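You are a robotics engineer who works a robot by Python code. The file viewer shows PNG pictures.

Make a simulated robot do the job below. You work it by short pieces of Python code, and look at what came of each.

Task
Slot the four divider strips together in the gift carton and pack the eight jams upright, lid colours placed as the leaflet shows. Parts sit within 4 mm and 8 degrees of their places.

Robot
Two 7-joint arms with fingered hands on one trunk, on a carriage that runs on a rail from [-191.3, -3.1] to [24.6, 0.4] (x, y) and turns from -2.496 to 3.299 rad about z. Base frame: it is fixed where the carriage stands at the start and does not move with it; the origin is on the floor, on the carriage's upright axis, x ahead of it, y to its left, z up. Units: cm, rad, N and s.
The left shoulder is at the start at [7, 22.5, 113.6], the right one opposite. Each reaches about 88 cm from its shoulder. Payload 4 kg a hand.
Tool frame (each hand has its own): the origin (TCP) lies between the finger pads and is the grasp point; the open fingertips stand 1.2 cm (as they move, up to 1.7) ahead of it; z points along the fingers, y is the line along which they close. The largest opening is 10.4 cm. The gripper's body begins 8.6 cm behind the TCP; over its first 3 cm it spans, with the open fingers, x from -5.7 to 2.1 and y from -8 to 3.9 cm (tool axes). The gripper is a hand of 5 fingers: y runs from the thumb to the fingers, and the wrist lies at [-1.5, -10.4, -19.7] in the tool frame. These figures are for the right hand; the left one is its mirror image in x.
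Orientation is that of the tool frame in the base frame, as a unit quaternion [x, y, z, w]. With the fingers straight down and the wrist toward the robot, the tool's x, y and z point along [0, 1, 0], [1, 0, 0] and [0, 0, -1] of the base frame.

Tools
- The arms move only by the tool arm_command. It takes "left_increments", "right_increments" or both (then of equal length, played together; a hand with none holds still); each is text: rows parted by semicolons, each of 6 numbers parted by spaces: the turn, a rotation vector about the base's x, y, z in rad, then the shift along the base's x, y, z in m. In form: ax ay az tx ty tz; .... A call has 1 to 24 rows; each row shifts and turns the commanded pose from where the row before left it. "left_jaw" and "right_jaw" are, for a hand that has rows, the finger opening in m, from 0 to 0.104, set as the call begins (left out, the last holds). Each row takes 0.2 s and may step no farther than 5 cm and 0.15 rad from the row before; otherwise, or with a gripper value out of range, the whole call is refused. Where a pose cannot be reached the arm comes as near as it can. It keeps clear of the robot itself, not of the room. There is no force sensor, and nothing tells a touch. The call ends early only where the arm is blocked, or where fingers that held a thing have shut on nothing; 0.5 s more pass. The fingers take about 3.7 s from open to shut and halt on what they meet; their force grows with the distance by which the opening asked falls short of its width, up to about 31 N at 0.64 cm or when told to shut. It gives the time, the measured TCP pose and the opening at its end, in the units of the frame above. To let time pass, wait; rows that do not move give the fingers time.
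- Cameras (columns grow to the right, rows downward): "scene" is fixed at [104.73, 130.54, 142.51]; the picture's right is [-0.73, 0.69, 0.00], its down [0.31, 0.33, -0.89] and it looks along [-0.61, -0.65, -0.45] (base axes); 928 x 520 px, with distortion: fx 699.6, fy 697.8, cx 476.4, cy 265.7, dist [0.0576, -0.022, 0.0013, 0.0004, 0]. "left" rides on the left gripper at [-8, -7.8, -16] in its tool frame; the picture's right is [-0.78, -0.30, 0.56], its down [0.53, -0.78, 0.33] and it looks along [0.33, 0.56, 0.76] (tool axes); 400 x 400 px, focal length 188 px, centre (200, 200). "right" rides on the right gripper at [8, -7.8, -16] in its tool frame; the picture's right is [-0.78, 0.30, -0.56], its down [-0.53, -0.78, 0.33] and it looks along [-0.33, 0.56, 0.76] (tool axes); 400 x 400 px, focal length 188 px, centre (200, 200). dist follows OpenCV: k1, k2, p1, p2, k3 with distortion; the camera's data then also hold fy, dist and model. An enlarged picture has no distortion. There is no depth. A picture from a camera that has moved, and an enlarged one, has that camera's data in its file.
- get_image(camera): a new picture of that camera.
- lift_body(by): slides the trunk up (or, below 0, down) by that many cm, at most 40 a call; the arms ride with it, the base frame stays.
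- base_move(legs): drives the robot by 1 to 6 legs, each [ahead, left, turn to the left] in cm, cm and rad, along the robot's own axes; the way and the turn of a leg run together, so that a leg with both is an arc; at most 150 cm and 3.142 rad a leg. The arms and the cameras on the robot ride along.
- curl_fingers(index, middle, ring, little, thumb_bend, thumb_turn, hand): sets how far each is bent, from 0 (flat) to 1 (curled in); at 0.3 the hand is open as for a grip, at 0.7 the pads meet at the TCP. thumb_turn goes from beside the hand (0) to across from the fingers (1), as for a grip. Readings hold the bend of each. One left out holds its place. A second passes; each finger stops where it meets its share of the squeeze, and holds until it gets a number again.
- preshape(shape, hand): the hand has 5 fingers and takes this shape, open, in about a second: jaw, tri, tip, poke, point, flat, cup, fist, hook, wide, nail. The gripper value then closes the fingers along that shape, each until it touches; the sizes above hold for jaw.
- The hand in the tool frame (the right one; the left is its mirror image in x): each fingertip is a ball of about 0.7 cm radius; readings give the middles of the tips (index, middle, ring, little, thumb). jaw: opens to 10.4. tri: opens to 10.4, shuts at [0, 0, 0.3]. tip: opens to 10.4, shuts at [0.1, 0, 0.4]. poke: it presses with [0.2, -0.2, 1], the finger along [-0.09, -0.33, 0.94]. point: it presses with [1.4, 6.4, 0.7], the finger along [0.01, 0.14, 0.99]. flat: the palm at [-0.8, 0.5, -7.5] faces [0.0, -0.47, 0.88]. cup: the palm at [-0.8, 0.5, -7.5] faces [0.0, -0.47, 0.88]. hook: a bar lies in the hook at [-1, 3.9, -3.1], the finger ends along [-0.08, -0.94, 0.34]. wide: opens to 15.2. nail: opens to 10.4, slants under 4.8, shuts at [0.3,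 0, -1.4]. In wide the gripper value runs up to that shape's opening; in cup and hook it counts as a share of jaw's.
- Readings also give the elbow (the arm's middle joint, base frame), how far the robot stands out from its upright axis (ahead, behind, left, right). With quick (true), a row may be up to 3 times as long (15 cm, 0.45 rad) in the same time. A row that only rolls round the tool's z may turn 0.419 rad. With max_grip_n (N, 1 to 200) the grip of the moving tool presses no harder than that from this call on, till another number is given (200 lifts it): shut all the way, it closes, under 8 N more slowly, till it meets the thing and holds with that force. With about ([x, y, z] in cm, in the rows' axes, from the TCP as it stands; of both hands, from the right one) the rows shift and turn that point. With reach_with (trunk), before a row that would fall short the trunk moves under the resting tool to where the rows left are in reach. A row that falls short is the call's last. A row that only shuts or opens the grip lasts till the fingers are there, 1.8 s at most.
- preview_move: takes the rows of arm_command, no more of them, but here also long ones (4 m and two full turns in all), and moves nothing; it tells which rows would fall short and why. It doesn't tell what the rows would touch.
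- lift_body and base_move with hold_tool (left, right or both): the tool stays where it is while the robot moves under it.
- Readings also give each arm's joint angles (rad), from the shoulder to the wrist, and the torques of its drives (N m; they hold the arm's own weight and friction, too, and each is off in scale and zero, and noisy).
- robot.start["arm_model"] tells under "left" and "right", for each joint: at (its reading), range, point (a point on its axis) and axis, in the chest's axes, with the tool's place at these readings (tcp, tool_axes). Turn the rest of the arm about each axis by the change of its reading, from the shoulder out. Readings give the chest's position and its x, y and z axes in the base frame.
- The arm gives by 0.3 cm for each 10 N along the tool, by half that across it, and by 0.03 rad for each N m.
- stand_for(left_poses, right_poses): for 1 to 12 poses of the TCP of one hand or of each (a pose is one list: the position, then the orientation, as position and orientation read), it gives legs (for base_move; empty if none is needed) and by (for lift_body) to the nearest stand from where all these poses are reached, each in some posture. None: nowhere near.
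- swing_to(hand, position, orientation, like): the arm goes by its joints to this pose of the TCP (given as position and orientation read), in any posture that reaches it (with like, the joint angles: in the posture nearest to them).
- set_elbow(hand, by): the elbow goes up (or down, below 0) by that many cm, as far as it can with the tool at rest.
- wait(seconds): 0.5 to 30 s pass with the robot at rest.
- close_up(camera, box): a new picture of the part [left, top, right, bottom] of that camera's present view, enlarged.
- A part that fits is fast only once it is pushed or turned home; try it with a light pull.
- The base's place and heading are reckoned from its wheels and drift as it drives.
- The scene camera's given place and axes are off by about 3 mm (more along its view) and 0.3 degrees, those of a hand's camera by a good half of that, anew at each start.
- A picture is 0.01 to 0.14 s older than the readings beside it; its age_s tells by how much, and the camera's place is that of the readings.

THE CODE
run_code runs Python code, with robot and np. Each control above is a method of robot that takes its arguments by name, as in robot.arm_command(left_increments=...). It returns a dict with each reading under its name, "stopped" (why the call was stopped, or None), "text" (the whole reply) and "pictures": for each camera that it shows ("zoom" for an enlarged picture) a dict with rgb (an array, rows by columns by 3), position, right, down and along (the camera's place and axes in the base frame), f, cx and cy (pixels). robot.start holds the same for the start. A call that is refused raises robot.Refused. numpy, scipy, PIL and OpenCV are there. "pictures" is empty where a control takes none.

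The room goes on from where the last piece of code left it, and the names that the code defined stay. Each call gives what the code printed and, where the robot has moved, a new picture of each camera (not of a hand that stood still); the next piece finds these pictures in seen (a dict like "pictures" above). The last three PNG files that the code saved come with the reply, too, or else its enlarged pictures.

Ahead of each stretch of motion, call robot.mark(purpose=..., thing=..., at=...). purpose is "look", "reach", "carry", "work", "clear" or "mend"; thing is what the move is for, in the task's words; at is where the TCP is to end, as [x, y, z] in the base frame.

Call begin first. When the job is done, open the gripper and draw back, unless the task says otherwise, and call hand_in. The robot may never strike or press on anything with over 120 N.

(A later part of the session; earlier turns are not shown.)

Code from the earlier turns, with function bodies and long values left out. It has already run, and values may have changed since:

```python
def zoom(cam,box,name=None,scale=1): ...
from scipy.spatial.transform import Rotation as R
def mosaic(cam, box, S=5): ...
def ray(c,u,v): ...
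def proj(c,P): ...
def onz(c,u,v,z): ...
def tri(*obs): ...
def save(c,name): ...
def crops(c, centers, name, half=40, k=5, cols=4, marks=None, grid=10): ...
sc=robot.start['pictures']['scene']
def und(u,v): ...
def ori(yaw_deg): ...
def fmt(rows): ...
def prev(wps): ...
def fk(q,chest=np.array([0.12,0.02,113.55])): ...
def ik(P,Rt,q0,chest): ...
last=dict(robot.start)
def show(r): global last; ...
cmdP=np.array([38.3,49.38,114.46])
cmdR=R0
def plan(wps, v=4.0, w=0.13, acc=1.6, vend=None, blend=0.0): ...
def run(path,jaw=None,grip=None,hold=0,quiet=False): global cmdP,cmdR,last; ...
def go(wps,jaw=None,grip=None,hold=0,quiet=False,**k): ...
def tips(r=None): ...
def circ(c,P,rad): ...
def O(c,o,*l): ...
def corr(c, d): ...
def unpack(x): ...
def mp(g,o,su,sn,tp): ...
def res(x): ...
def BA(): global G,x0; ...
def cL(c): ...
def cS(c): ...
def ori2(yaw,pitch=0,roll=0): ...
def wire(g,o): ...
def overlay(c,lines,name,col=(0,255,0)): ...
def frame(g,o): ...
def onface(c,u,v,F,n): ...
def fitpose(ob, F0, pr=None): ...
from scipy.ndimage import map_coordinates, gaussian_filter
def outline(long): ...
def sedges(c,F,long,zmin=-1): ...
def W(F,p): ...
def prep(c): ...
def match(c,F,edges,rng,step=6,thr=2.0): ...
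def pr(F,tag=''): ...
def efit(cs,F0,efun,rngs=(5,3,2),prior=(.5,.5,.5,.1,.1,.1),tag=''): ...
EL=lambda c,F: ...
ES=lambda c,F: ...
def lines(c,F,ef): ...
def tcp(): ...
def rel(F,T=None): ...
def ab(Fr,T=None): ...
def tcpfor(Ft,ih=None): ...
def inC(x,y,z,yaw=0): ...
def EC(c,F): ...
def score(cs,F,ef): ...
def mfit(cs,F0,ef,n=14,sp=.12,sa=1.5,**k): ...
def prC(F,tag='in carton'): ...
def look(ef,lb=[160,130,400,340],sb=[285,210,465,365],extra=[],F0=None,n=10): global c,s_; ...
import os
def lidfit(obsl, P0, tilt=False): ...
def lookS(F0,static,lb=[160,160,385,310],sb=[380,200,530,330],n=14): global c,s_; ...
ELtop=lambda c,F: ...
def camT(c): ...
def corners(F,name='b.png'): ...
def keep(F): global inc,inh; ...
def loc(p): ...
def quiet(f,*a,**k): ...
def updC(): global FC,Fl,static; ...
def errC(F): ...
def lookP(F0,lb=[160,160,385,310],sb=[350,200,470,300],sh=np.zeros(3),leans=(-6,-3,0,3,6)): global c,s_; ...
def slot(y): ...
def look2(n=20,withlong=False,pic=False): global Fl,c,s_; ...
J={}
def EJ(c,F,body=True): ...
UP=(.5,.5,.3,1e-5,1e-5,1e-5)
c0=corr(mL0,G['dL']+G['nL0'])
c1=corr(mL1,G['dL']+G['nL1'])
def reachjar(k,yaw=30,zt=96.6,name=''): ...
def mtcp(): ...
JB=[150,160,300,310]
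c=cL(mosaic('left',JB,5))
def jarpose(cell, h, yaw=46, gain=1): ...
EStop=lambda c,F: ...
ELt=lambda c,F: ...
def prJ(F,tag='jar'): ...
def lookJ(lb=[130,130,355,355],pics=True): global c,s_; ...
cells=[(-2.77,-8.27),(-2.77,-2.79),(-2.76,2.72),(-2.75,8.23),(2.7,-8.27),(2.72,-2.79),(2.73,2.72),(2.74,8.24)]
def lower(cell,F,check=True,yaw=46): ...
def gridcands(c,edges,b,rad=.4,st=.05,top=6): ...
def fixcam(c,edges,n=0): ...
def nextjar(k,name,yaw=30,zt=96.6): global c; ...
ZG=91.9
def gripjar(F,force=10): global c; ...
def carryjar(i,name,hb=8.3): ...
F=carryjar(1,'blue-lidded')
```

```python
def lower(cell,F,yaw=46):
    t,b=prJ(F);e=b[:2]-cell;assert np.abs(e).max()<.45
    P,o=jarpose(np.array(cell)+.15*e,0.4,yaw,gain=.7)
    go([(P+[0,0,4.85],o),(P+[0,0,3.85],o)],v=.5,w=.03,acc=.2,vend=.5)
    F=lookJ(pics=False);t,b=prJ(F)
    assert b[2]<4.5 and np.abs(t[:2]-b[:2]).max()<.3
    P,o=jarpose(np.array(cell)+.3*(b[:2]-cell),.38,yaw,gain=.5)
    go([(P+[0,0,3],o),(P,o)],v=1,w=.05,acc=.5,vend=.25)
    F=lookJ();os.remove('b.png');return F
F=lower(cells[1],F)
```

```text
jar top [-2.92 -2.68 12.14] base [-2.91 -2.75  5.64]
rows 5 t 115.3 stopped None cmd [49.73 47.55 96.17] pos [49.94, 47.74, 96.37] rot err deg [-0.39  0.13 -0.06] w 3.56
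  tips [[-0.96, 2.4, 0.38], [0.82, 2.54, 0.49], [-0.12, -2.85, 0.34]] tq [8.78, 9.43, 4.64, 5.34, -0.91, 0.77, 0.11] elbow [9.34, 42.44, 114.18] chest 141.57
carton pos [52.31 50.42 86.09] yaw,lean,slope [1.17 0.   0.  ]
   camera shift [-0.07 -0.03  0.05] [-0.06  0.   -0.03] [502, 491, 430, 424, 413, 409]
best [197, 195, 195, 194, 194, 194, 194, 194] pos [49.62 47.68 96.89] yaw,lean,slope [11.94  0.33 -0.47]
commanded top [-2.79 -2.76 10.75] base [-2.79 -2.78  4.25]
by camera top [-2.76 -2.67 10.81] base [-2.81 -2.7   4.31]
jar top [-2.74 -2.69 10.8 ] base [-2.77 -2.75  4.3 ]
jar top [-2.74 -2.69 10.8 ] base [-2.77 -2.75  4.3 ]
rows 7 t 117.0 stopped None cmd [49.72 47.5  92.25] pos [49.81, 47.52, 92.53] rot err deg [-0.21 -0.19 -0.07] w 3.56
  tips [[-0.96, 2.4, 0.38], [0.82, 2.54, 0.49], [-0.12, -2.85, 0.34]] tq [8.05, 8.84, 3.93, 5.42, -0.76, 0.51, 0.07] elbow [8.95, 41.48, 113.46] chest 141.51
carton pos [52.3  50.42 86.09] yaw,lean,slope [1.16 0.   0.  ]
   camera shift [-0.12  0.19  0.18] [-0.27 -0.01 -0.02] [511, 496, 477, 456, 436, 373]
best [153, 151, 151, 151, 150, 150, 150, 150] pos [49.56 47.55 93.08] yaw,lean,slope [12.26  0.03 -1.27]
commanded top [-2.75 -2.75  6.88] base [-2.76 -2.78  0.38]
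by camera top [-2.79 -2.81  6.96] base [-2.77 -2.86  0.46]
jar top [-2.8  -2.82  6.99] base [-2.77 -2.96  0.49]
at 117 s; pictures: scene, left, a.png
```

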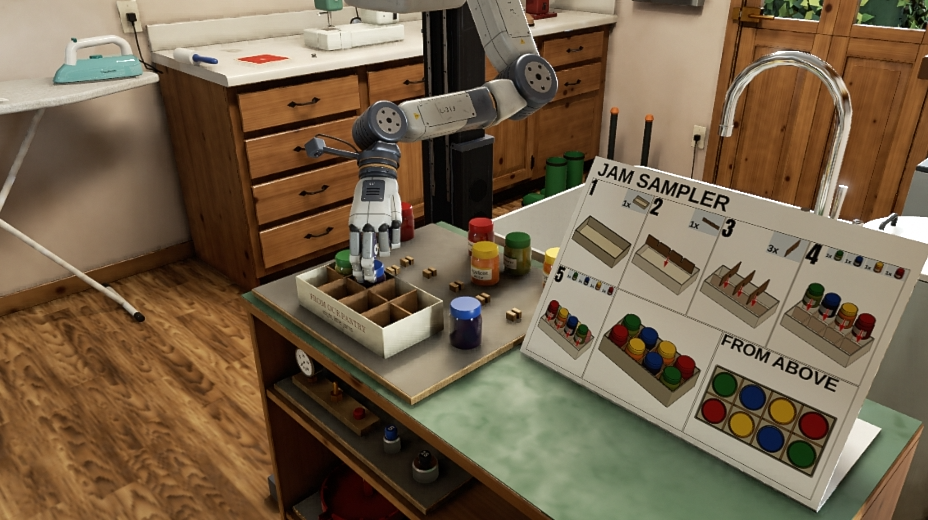

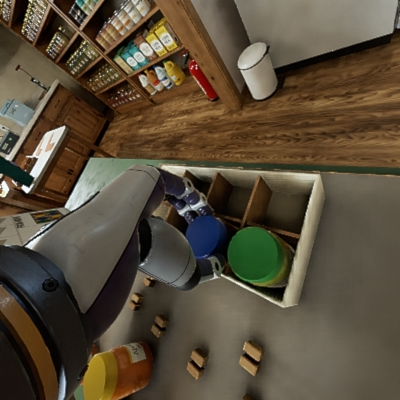

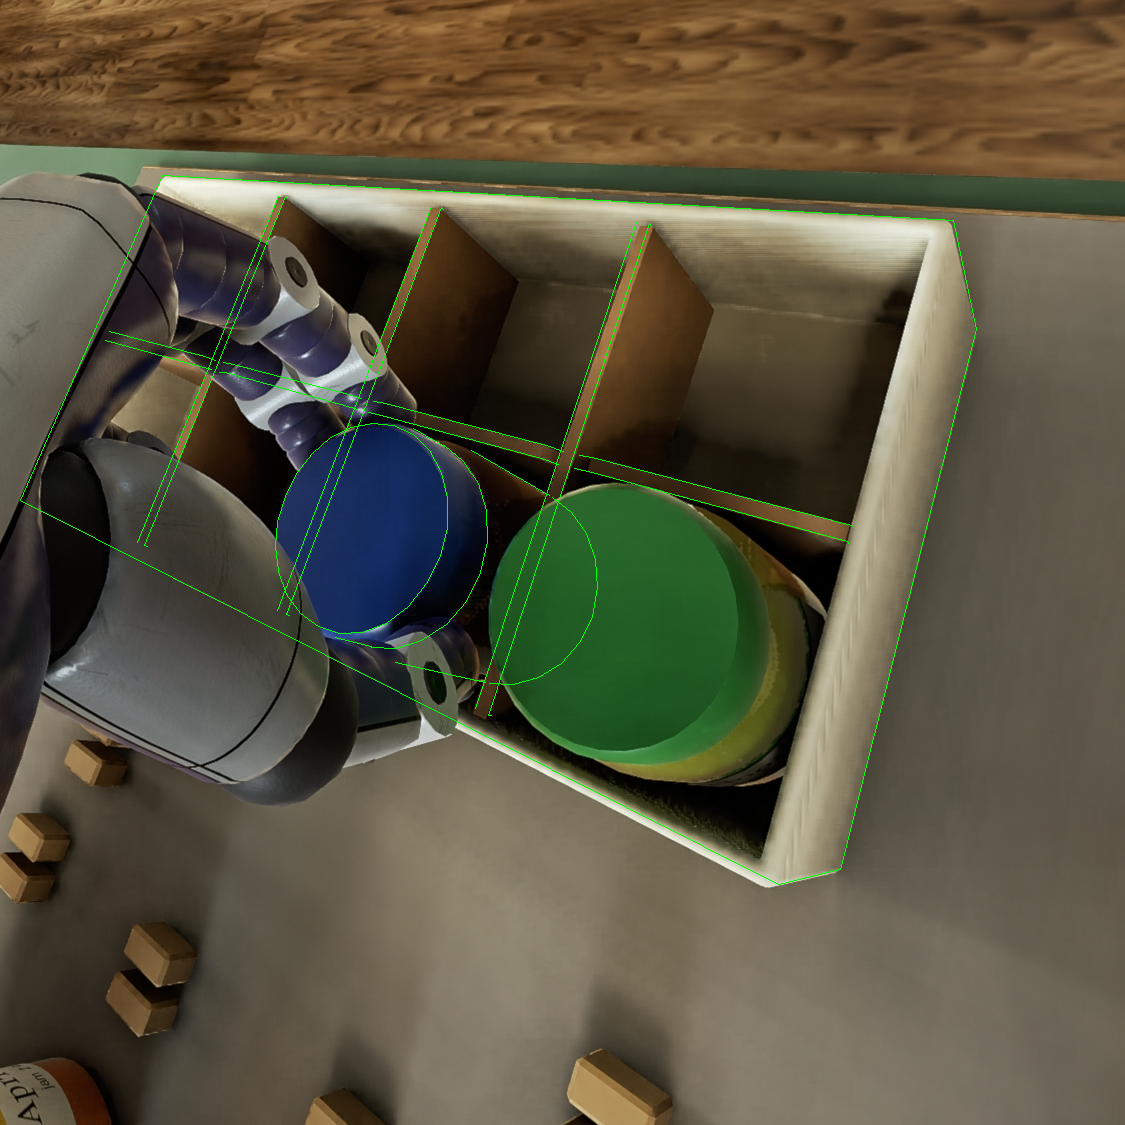

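```python
def nextjar(k,name,yaw=30,zt=96.6):
    global c
    robot.mark(purpose='clear',thing='jam in the carton',at=(cmdP*[1,1,0]+[0,0,zt]).round(1).tolist())
    run([],jaw=6.2,hold=1)
    p=J[k][0]*[1,1,0]+[.05,-.05,0];o1=ori2(yaw,-1.7)
    robot.mark(purpose='reach',thing=name+' jam',at=(p+[0,0,ZG]).round(1).tolist())
    r=go([(cmdP*[1,1,0]+[0,0,zt+.3],cmdR),(p+[0,0,zt],o1),(p+[0,0,ZG],o1)],v=3.6,w=.14,acc=.9,vend=.6,blend=2.2);assert r['stopped'] is None
    c=cL(mosaic('left',JB,5))
    F=mfit([c],J[k],EJ,n=14,prior=UP);print('lid in tool',rel(F,mtcp())[0].round(2));overlay(c,lines(c,F,EJ),'a.png')
    assert score([c],F,EJ)>90
    return F
F=nextjar('yel1','yellow-lidded',yaw=42)
F=gripjar(F)
F=carryjar(2,'yellow-lidded',hb=7.8)
```

```text
rows 1 t 118.5 stopped None cmd [49.72 47.5  92.25] pos [49.79, 47.5, 92.45] rot err deg [-0.21 -0.19 -0.07] w 6.38
  tips [[-0.95, 3.76, 0.3], [0.78, 3.81, 0.45], [0.09, -4.0, 0.29]] tq [8.31, 9.37, 3.62, 4.53, -0.62, 0.39, 0.01] elbow [8.95, 41.48, 113.46] chest 141.51
rows 13 t 121.5 stopped None cmd [30.99 54.3  91.9 ] pos [31.09, 54.16, 92.17] rot err deg [-0.15 -0.18 -0.31] w 6.29
  tips [[-0.95, 3.76, 0.3], [0.78, 3.81, 0.45], [0.04, -3.95, 0.26]] tq [-0.19, 8.17, 4.94, 4.11, -0.64, 0.69, 0.06] elbow [-8.93, 43.62, 120.24] chest 141.62
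best [120, 115, 111, 109, 108, 104, 96, 77] pos [31.13 54.33 92.52] yaw,lean,slope [-0. -0. -0.]
lid in tool [ 0.1   0.16 -0.35]
trim [ 0.04  0.17 -0.03]
rows 1 t 123.2 stopped None cmd [30.99 54.3  91.9 ] pos [31.11, 54.19, 92.2] rot err deg [-0.15 -0.18 -0.27] w 3.64
  tips [[-0.91, 2.56, 0.44], [0.93, 2.46, 0.34], [-0.03, -2.79, 0.28]] tq [-0.57, 8.29, 4.52, 3.97, -0.56, 0.65, 0.04] elbow [-8.93, 43.62, 120.24] chest 141.62
best [125, 124, 124, 123, 121, 112, 91, 91] pos [31.01 54.26 92.51] yaw,lean,slope [ 0.27 -0.86  0.29]
lid in tool [ 0.12 -0.02 -0.31]
rows 15 t 126.6 stopped None cmd [49.47 53.14 97.53] pos [49.63, 53.15, 97.65] rot err deg [-0.11  0.02 -0.2 ] w 3.77
  tips [[-0.93, 2.38, 0.35], [0.93, 2.46, 0.34], [-0.03, -2.79, 0.28]] tq [9.09, 11.85, 5.48, 4.38, -0.89, 0.75, 0.11] elbow [9.01, 46.92, 117.66] chest 141.55
carton pos [52.28 50.42 86.09] yaw,lean,slope [1.14 0.   0.  ]
   camera shift [-0.08  0.14 -0.19] [ 0.05 -0.04  0.06] [577, 575, 572, 535, 471, 447]
best [189, 188, 186, 175, 173, 168, 167, 158] pos [49.45 53.2  98.22] yaw,lean,slope [ 4.24 -0.98 -0.12]
commanded top [-2.73  2.75 12.05] base [-2.68  2.77  5.55]
by camera top [-2.74  2.96 11.89] base [-2.71  2.99  5.39]
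jar top [-2.78  2.84 12.13] base [-2.66  2.83  5.63]
at 127 s; pictures: scene, left, a.png, b.png
```

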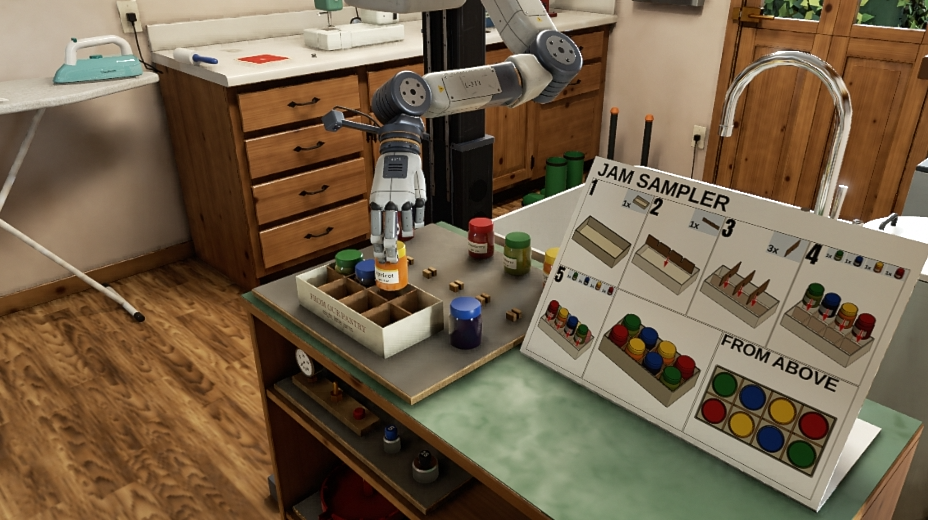

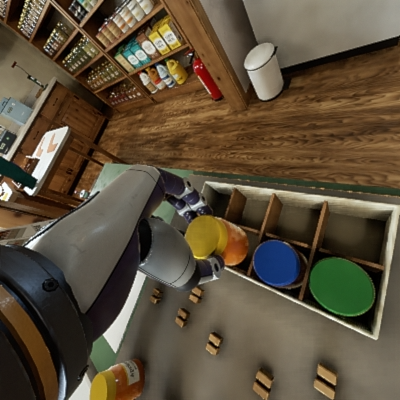

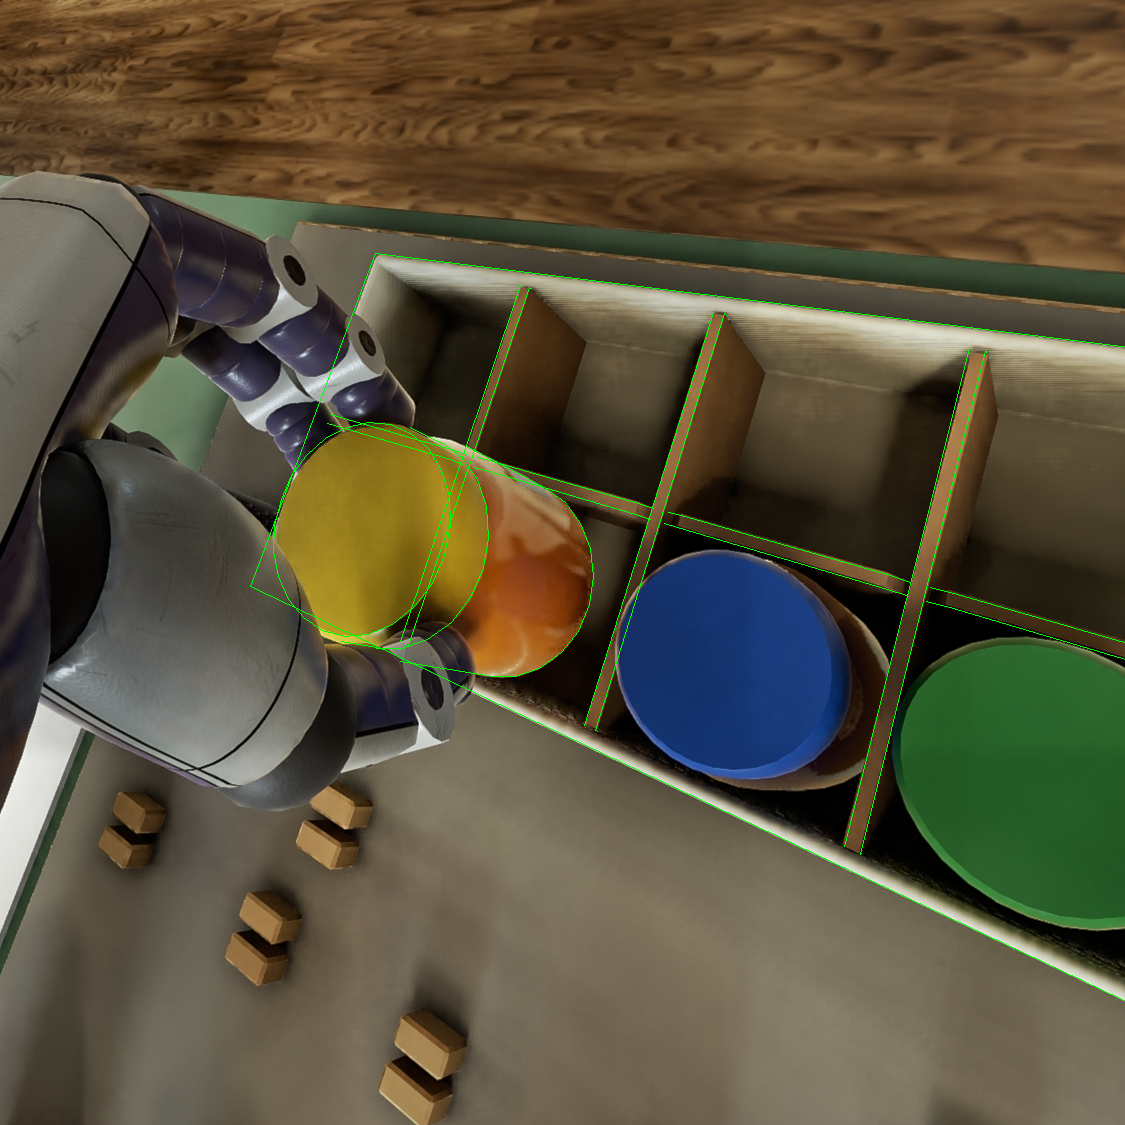

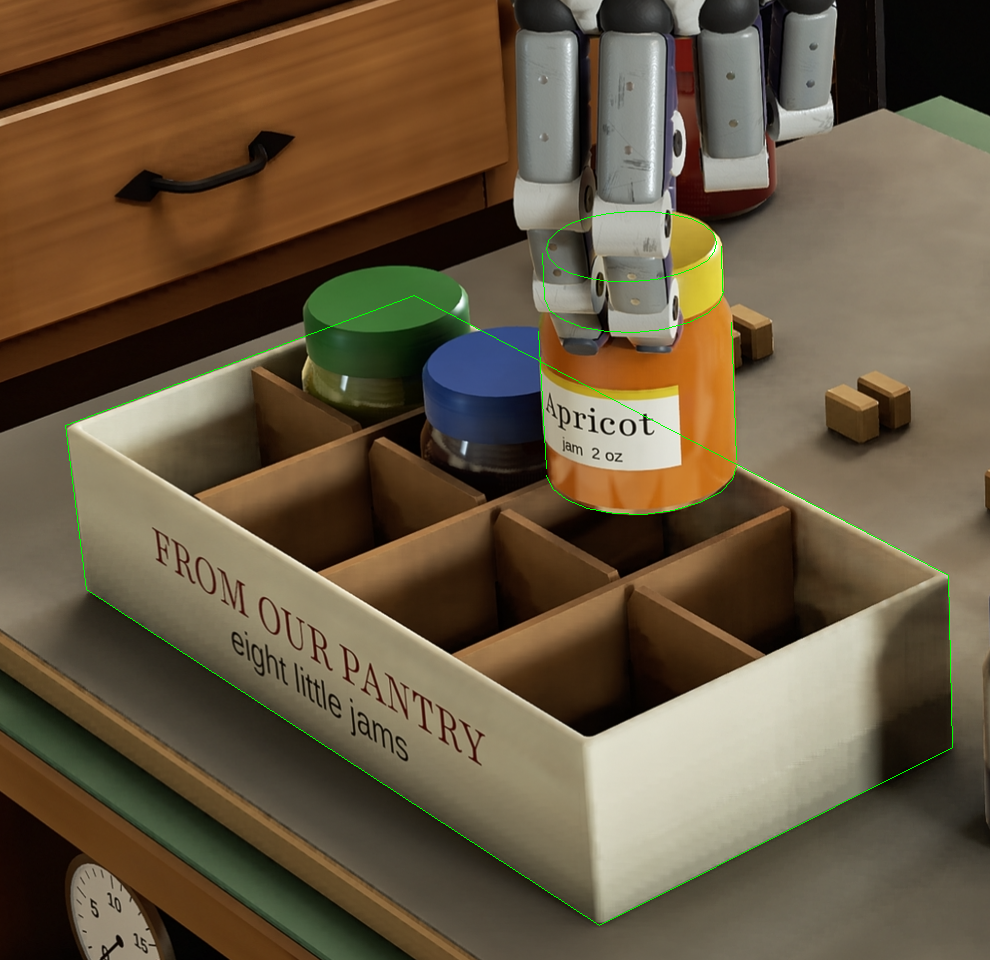

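```python
def isdown(F,cell):
    t,b=prJ(F,'check');assert t[2]<7.15 and np.abs(t[:2]-cell).max()<.3
F=lower(cells[2],F);isdown(F,cells[2])
F=nextjar('red2','red-lidded',yaw=30)
F=gripjar(F)
F=carryjar(3,'red-lidded',hb=8.0)
```

```text
jar top [-2.78  2.84 12.13] base [-2.66  2.83  5.63]
rows 5 t 128.0 stopped None cmd [49.46 53.04 96.15] pos [49.47, 53.2, 96.38] rot err deg [-0.25 -0.01 -0.2 ] w 3.59
  tips [[-1.0, 2.41, 0.43], [0.79, 2.43, 0.38], [-0.03, -2.79, 0.28]] tq [9.01, 11.55, 5.4, 4.32, -0.82, 0.75, 0.08] elbow [9.09, 46.48, 117.56] chest 141.55
carton pos [52.27 50.42 86.09] yaw,lean,slope [1.17 0.   0.  ]
   camera shift [ 0.    0.13 -0.08] [ 0.06 -0.04  0.14] [591, 569, 563, 535, 478, 471]
best [199, 198, 194, 193, 191, 190, 189, 187] pos [49.24 53.01 96.95] yaw,lean,slope [ 5.27 -0.52  0.35]
commanded top [-2.77  2.74 10.75] base [-2.73  2.74  4.25]
by camera top [-2.94  2.73 10.81] base [-2.91  2.73  4.31]
jar top [-2.98  2.66 10.86] base [-2.92  2.7   4.36]
jar top [-2.98  2.66 10.86] base [-2.92  2.7   4.36]
rows 7 t 129.8 stopped None cmd [49.6  53.07 92.17] pos [49.75, 53.03, 92.57] rot err deg [ 0.06 -0.3  -0.16] w 3.62
  tips [[-1.0, 2.41, 0.43], [0.79, 2.46, 0.4], [-0.03, -2.79, 0.28]] tq [8.73, 10.72, 4.17, 4.03, -0.54, 0.49, 0.02] elbow [9.66, 45.13, 116.43] chest 141.55
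carton pos [52.27 50.42 86.09] yaw,lean,slope [1.17 0.   0.  ]
   camera shift [-0.21  0.08  0.11] [-0.22  0.02 -0.06] [634, 611, 603, 599, 561, 518]
best [158, 158, 158, 158, 157, 157, 151, 149] pos [49.38 53.06 93.09] yaw,lean,slope [ 5.32  0.12 -1.35]
commanded top [-2.84  2.69  6.88] base [-2.81  2.71  0.38]
by camera top [-2.88  2.63  7.1 ] base [-2.82  2.63  0.6 ]
jar top [-2.83  2.7   7.  ] base [-2.84  2.54  0.5 ]
check top [-2.83  2.7   7.  ] base [-2.84  2.54  0.5 ]
rows 1 t 131.3 stopped None cmd [49.6  53.07 92.17] pos [49.65, 53.1, 92.42] rot err deg [ 0.1  -0.19 -0.31] w 6.28
  tips [[-0.92, 3.84, 0.35], [0.83, 3.84, 0.4], [0.04, -4.0, 0.33]] tq [8.66, 11.32, 4.63, 4.44, -0.68, 0.55, 0.07] elbow [9.66, 45.13, 116.43] chest 141.55
rows 15 t 134.7 stopped None cmd [24.29 46.38 91.9 ] pos [24.26, 46.49, 92.11] rot err deg [ 0.13 -0.28 -0.16] w 6.27
  tips [[-0.92, 3.84, 0.35], [0.83, 3.84, 0.4], [-0.08, -3.88, 0.3]] tq [-3.65, 4.88, 3.86, 4.39, -0.48, 0.61, 0.08] elbow [-15.37, 41.01, 124.01] chest 141.72
best [136, 132, 125, 117, 116, 107, 98, 90] pos [24.47 46.56 92.53] yaw,lean,slope [ 0.49 -0.01 -0.91]
lid in tool [-0.04  0.24 -0.41]
trim [0.21 0.07 0.04]
rows 5 t 136.2 stopped None cmd [24.45 46.44 91.93] pos [24.58, 46.36, 92.13] rot err deg [ 0.13 -0.28 -0.16] w 3.69
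  tips [[-0.96, 2.27, 0.35], [0.92, 2.38, 0.42], [0.0, -2.89, 0.28]] tq [-4.21, 4.8, 3.69, 4.08, -0.45, 0.67, 0.04] elbow [-15.18, 41.21, 124.06] chest 141.72
best [126, 87, 79, 79, 61, 57, 56, 55] pos [24.19 46.38 92.5 ] yaw,lean,slope [ 0.26 -0.49 -0.32]
lid in tool [ 0.21 -0.31 -0.39]
rows 18 t 140.2 stopped None cmd [49.61 58.76 97.56] pos [49.51, 58.88, 97.7] rot err deg [-0.39 -0.21 -0.31] w 3.6
  tips [[-0.88, 2.35, 0.36], [0.81, 2.46, 0.36], [0.05, -2.73, 0.32]] tq [8.63, 12.8, 5.3, 5.03, -0.73, 0.91, 0.11] elbow [9.38, 46.51, 117.53] chest 141.71
carton pos [52.27 50.41 86.09] yaw,lean,slope [1.17 0.   0.  ]
   camera shift [ 0.01  0.12 -0.18] [ 0.05 -0.02  0.03] [544, 509, 488, 468, 468, 436]
best [193, 190, 189, 185, 178, 170, 163, 163] pos [49.42 58.69 98.23] yaw,lean,slope [16.36 -0.19 -1.46]
commanded top [-2.72  8.28 12.05] base [-2.69  8.27  5.55]
by camera top [-2.7   8.45 11.94] base [-2.68  8.39  5.44]
jar top [-2.68  8.33 12.15] base [-2.62  8.17  5.65]
at 140 s; pictures: scene, left, a.png, b.png
```

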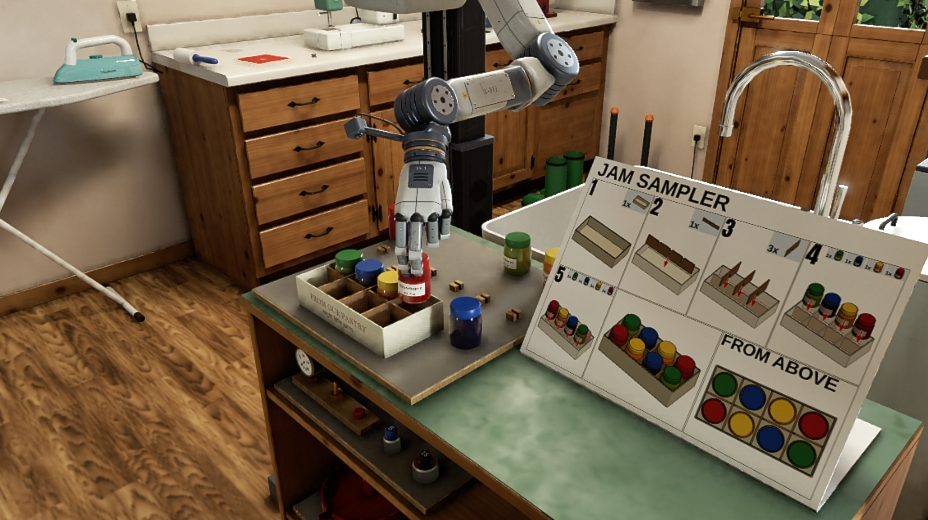

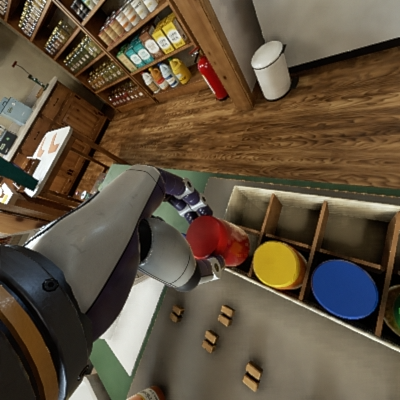

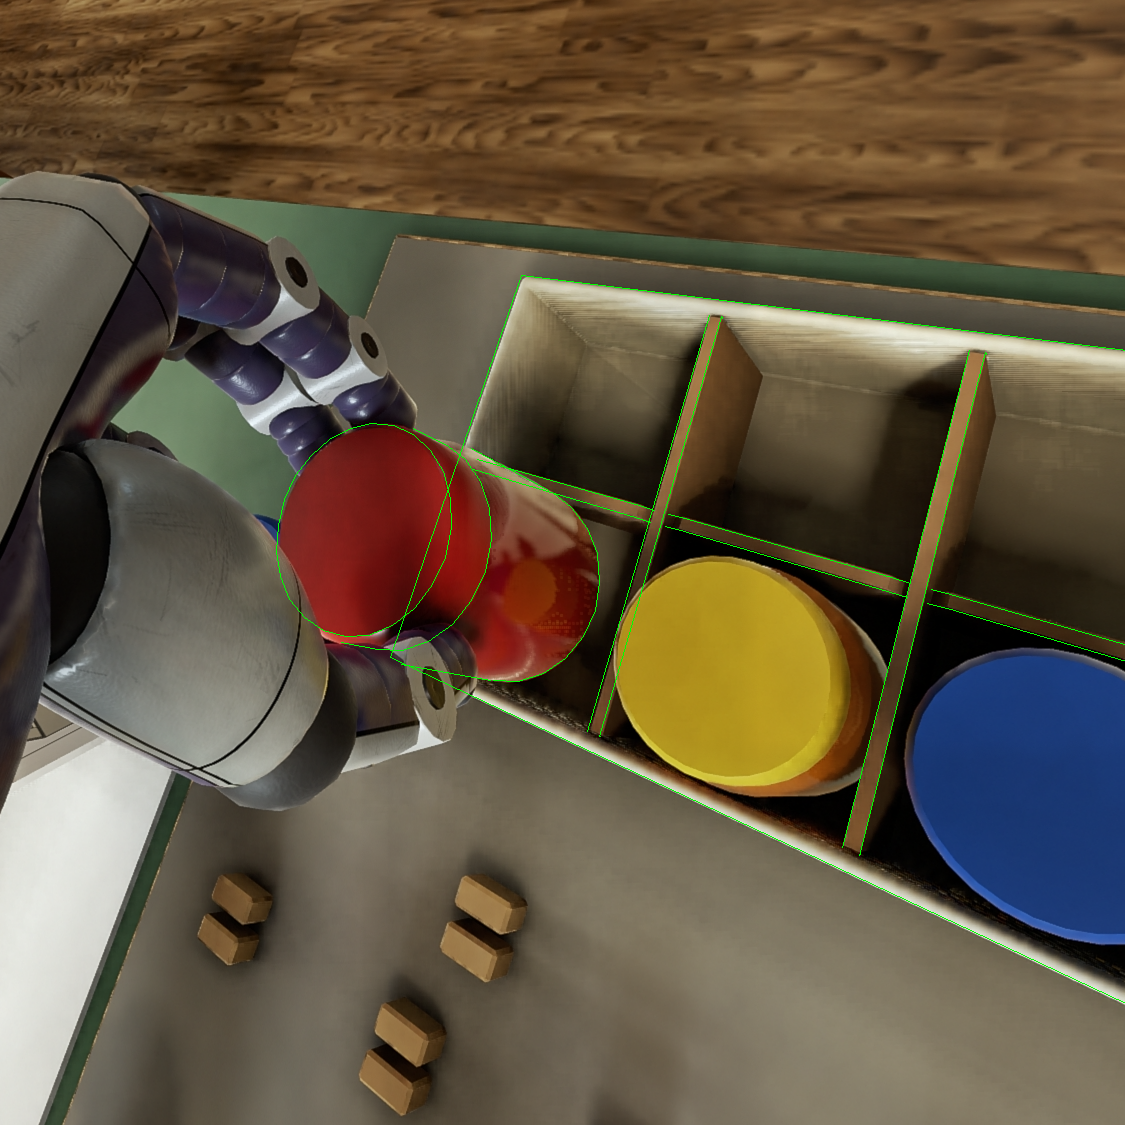

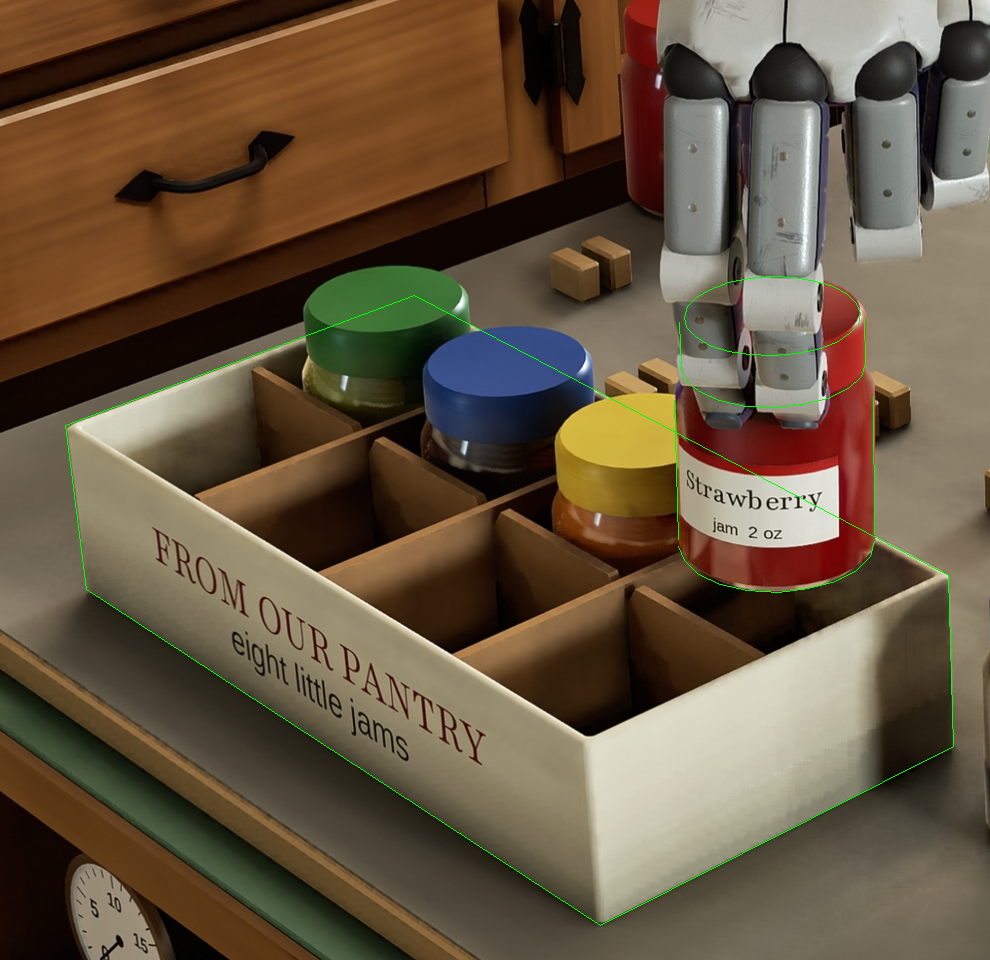

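```python
def lower(cell,F,yaw=46):
    t,b=prJ(F);e=b[:2]-cell;assert np.abs(e).max()<.45
    P,o=jarpose(np.array(cell)+np.clip(.4*e,-.06,.06)+[.02,0],0.4,yaw,gain=.6)
    go([(P+[0,0,4.85],o),(P+[0,0,3.85],o)],v=.5,w=.03,acc=.2,vend=.5)
    F=lookJ(pics=False);t,b=prJ(F)
    assert b[2]<4.5 and np.abs(t[:2]-b[:2]).max()<.3
    P,o=jarpose(np.array(cell)+.3*(b[:2]-cell),.4,yaw,gain=.4)
    go([(P+[0,0,3],o),(P,o)],v=1,w=.05,acc=.5,vend=.25)
    F=lookJ();os.remove('b.png');return F
F=lower(cells[3],F);isdown(F,cells[3])
F=nextjar('red1','red-lidded',yaw=25)
F=gripjar(F)
F=carryjar(4,'red-lidded',hb=8.5)
```

```text
jar top [-2.68  8.33 12.15] base [-2.62  8.17  5.65]
rows 5 t 141.6 stopped None cmd [49.58 58.71 96.17] pos [49.57, 58.89, 96.47] rot err deg [-0.27 -0.08  0.19] w 3.6
  tips [[-0.88, 2.35, 0.36], [0.81, 2.46, 0.36], [0.05, -2.73, 0.32]] tq [9.07, 12.95, 5.27, 4.62, -0.66, 0.87, 0.05] elbow [9.42, 45.86, 116.72] chest 141.71
carton pos [52.27 50.41 86.09] yaw,lean,slope [1.17 0.   0.  ]
   camera shift [-0.05  0.07 -0.18] [ 0.09 -0.03  0.03] [596, 566, 499, 490, 484, 469]
best [200, 197, 196, 196, 196, 195, 195, 194] pos [49.37 58.7  96.93] yaw,lean,slope [16.98 -0.81 -0.87]
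commanded top [-2.7   8.27 10.75] base [-2.68  8.21  4.25]
by camera top [-2.67  8.34 10.83] base [-2.63  8.29  4.33]
jar top [-2.73  8.34 10.84] base [-2.61  8.27  4.34]
jar top [-2.73  8.34 10.84] base [-2.61  8.27  4.34]
rows 7 t 143.4 stopped None cmd [49.53 58.66 92.23] pos [49.68, 58.71, 92.6] rot err deg [-0.12 -0.15  0.03] w 3.6
  tips [[-0.88, 2.35, 0.36], [0.81, 2.46, 0.36], [0.05, -2.73, 0.32]] tq [9.94, 12.39, 4.62, 4.83, -0.75, 0.72, 0.1] elbow [10.46, 44.67, 115.96] chest 141.71
carton pos [52.27 50.41 86.09] yaw,lean,slope [1.15 0.   0.  ]
   camera shift [-0.16  0.17 -0.11] [ 0.11 -0.11 -0.01] [702, 658, 653, 634, 580, 569]
best [169, 167, 167, 166, 166, 165, 165, 164] pos [49.46 58.65 92.93] yaw,lean,slope [17.23 -0.02 -1.12]
commanded top [-2.78  8.28  6.9 ] base [-2.71  8.24  0.4 ]
by camera top [-2.7   8.26  6.9 ] base [-2.6   8.24  0.4 ]
jar top [-2.64  8.29  6.84] base [-2.6   8.17  0.34]
check top [-2.64  8.29  6.84] base [-2.6   8.17  0.34]
rows 1 t 144.9 stopped None cmd [49.53 58.66 92.23] pos [49.68, 58.71, 92.6] rot err deg [-0.12 -0.15  0.03] w 6.22
  tips [[-0.91, 3.8, 0.41], [0.81, 3.75, 0.37], [0.08, -3.92, 0.27]] tq [8.77, 12.34, 4.46, 4.59, -0.57, 0.67, 0.07] elbow [10.46, 44.67, 115.96] chest 141.71
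rows 17 t 148.7 stopped None cmd [30.12 30.28 91.9 ] pos [30.37, 30.21, 92.19] rot err deg [-0.09  0.19  0.  ] w 6.22
  tips [[-0.91, 3.8, 0.41], [0.81, 3.75, 0.37], [0.08, -3.92, 0.27]] tq [-1.42, 3.79, 1.72, 5.88, -0.7, 0.65, 0.09] elbow [-10.24, 37.59, 116.08] chest 141.51
best [137, 116, 106, 102, 98, 97, 97, 91] pos [30.33 30.57 92.34] yaw,lean,slope [ 0.49 -0.01 -0.91]
lid in tool [ 0.34  0.12 -0.14]
trim [-0.04  0.36 -0.23]
rows 5 t 150.2 stopped None cmd [30.1  30.55 91.72] pos [30.24, 30.6, 92.01] rot err deg [-0.09  0.19  0.  ] w 3.85
  tips [[-0.85, 2.49, 0.47], [0.9, 2.48, 0.24], [0.02, -2.75, 0.29]] tq [-1.21, 4.32, 1.69, 5.93, -0.7, 0.67, 0.07] elbow [-10.11, 37.68, 116.79] chest 141.51
best [127, 126, 126, 125, 114, 102, 101, 94] pos [30.14 30.44 92.49] yaw,lean,slope [ 0.28 -0.82 -0.39]
lid in tool [-0.1  -0.14 -0.48]
rows 18 t 154.1 stopped None cmd [55.06 42.33 97.38] pos [55.21, 42.52, 97.62] rot err deg [-0.22 -0.06  0.05] w 3.76
  tips [[-0.85, 2.49, 0.47], [0.94, 2.39, 0.34], [0.02, -2.75, 0.29]] tq [11.59, 7.97, 3.57, 6.08, -0.76, 0.78, 0.11] elbow [14.83, 37.87, 112.23] chest 141.51
carton pos [52.27 50.41 86.09] yaw,lean,slope [1.17 0.   0.  ]
   camera shift [-0.11  0.07 -0.06] [ 0.01 -0.   -0.02] [259, 256, 241, 239, 238, 227]
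best [220, 215, 205, 204, 204, 204, 203, 200] pos [55.12 42.18 98.31] yaw,lean,slope [21.18 -0.34 -0.76]
commanded top [ 2.71 -8.22 12.05] base [ 2.76 -8.23  5.55]
by camera top [ 2.73 -8.17 12.04] base [ 2.8  -8.18  5.54]
jar top [ 2.69 -8.28 12.22] base [ 2.75 -8.35  5.72]
at 154 s; pictures: scene, left, a.png, b.png
```

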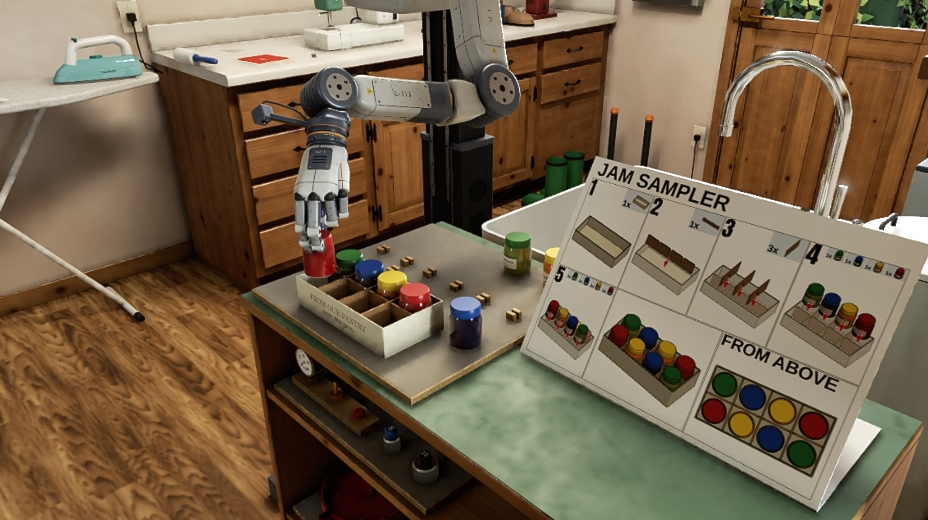

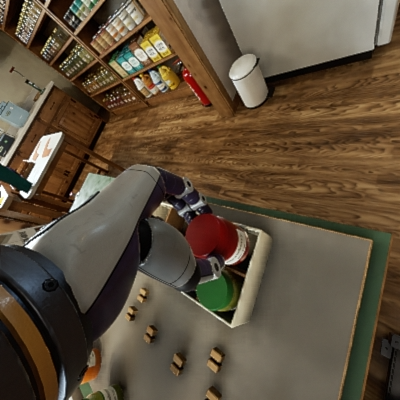

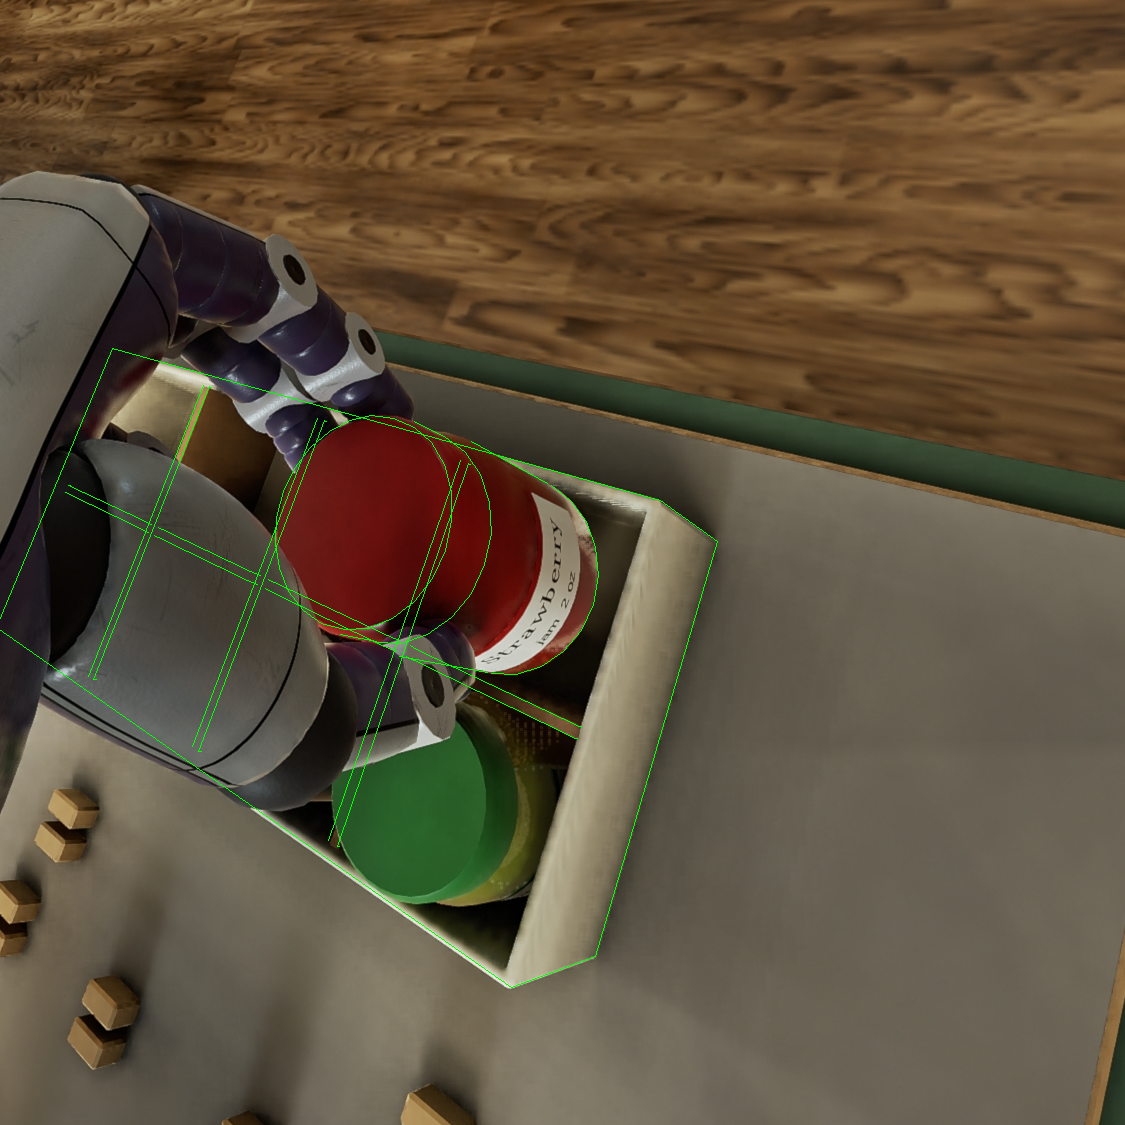

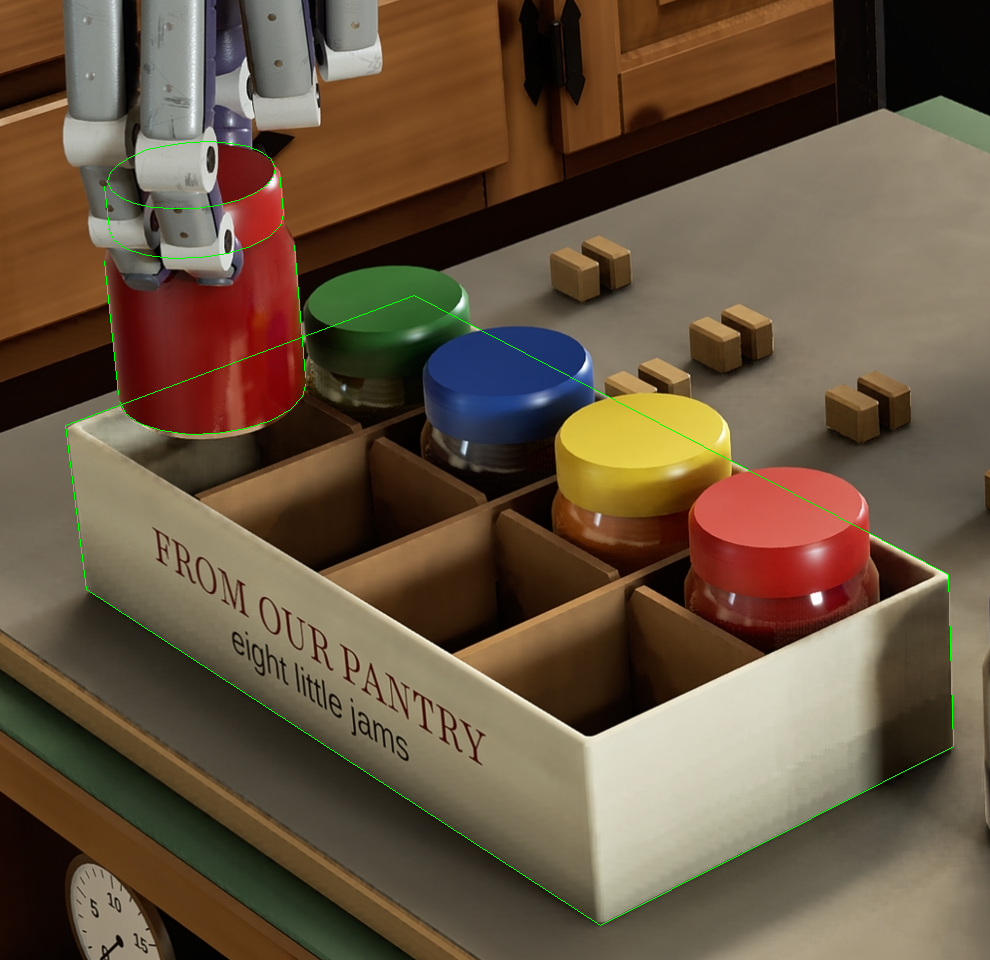

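```python
F=lower(cells[4],F);isdown(F,cells[4])
zl=cS(mosaic('scene',[500,140,660,370],5))
zr=zoom('scene',[720,220,928,520],'b.png')
def ony(c,u,v,y):
    o,d=ray(c,u,v);return (o+d*(y-o[1])/d[1]).round(1)
scc=cS(sc)
print('top left',ony(scc,*und(596,157),72.2),'bottom left',onz(scc,*und(520,351),85.3).round(1))
print('base edge',onz(c0,188,1187,85.3).round(1),onz(c1,203,1063,85.3).round(1),onz(c1,245,1450,85.3).round(1))
```

```text
jar top [ 2.69 -8.28 12.22] base [ 2.75 -8.35  5.72]
rows 5 t 155.4 stopped None cmd [55.08 42.34 95.91] pos [55.05, 42.42, 96.03] rot err deg [-0.24  0.07  0.05] w 3.76
  tips [[-0.85, 2.49, 0.47], [0.94, 2.39, 0.34], [0.02, -2.75, 0.29]] tq [12.49, 7.06, 3.08, 5.86, -0.88, 0.73, 0.09] elbow [14.91, 37.86, 112.44] chest 141.51
carton pos [52.27 50.41 86.09] yaw,lean,slope [1.17 0.   0.  ]
   camera shift [-0.17 -0.02  0.05] [ 0.    0.02 -0.03] [299, 270, 269, 266, 251, 239]
best [222, 221, 220, 219, 219, 219, 217, 216] pos [54.97 42.19 96.81] yaw,lean,slope [21.67  0.02 -0.77]
commanded top [ 2.72 -8.28 10.75] base [ 2.74 -8.3   4.25]
by camera top [ 2.52 -8.32 10.79] base [ 2.54 -8.36  4.29]
jar top [ 2.54 -8.27 10.72] base [ 2.57 -8.36  4.23]
jar top [ 2.54 -8.27 10.72] base [ 2.57 -8.36  4.23]
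rows 7 t 157.0 stopped None cmd [55.18 42.37 92.08] pos [55.2, 42.27, 92.46] rot err deg [-0.04 -0.36  0.04] w 3.76
  tips [[-0.85, 2.49, 0.47], [0.94, 2.39, 0.34], [0.02, -2.75, 0.29]] tq [11.57, 6.79, 2.95, 6.16, -0.83, 0.73, 0.11] elbow [14.64, 37.01, 111.66] chest 141.51
carton pos [52.27 50.41 86.09] yaw,lean,slope [1.17 0.   0.  ]
   camera shift [-0.1   0.06 -0.25] [-0.01 -0.01  0.01] [286, 285, 270, 251, 229, 215]
best [153, 152, 152, 151, 151, 149, 146, 145] pos [55.17 42.21 92.87] yaw,lean,slope [21.52 -0.35 -0.99]
commanded top [ 2.64 -8.25  6.9 ] base [ 2.66 -8.3   0.4 ]
by camera top [ 2.76 -8.25  6.77] base [ 2.82 -8.28  0.27]
jar top [ 2.73 -8.25  6.78] base [ 2.81 -8.34  0.28]
check top [ 2.73 -8.25  6.78] base [ 2.81 -8.34  0.28]
top left [ 26.4  72.2 111.3] bottom left [41.5 72.6 85.3]
base edge [22.3 72.1 85.3] [41.1 72.2 85.3] [30.6 72.1 85.3]
at 157 s; pictures: scene, left, a.png, b.png
```

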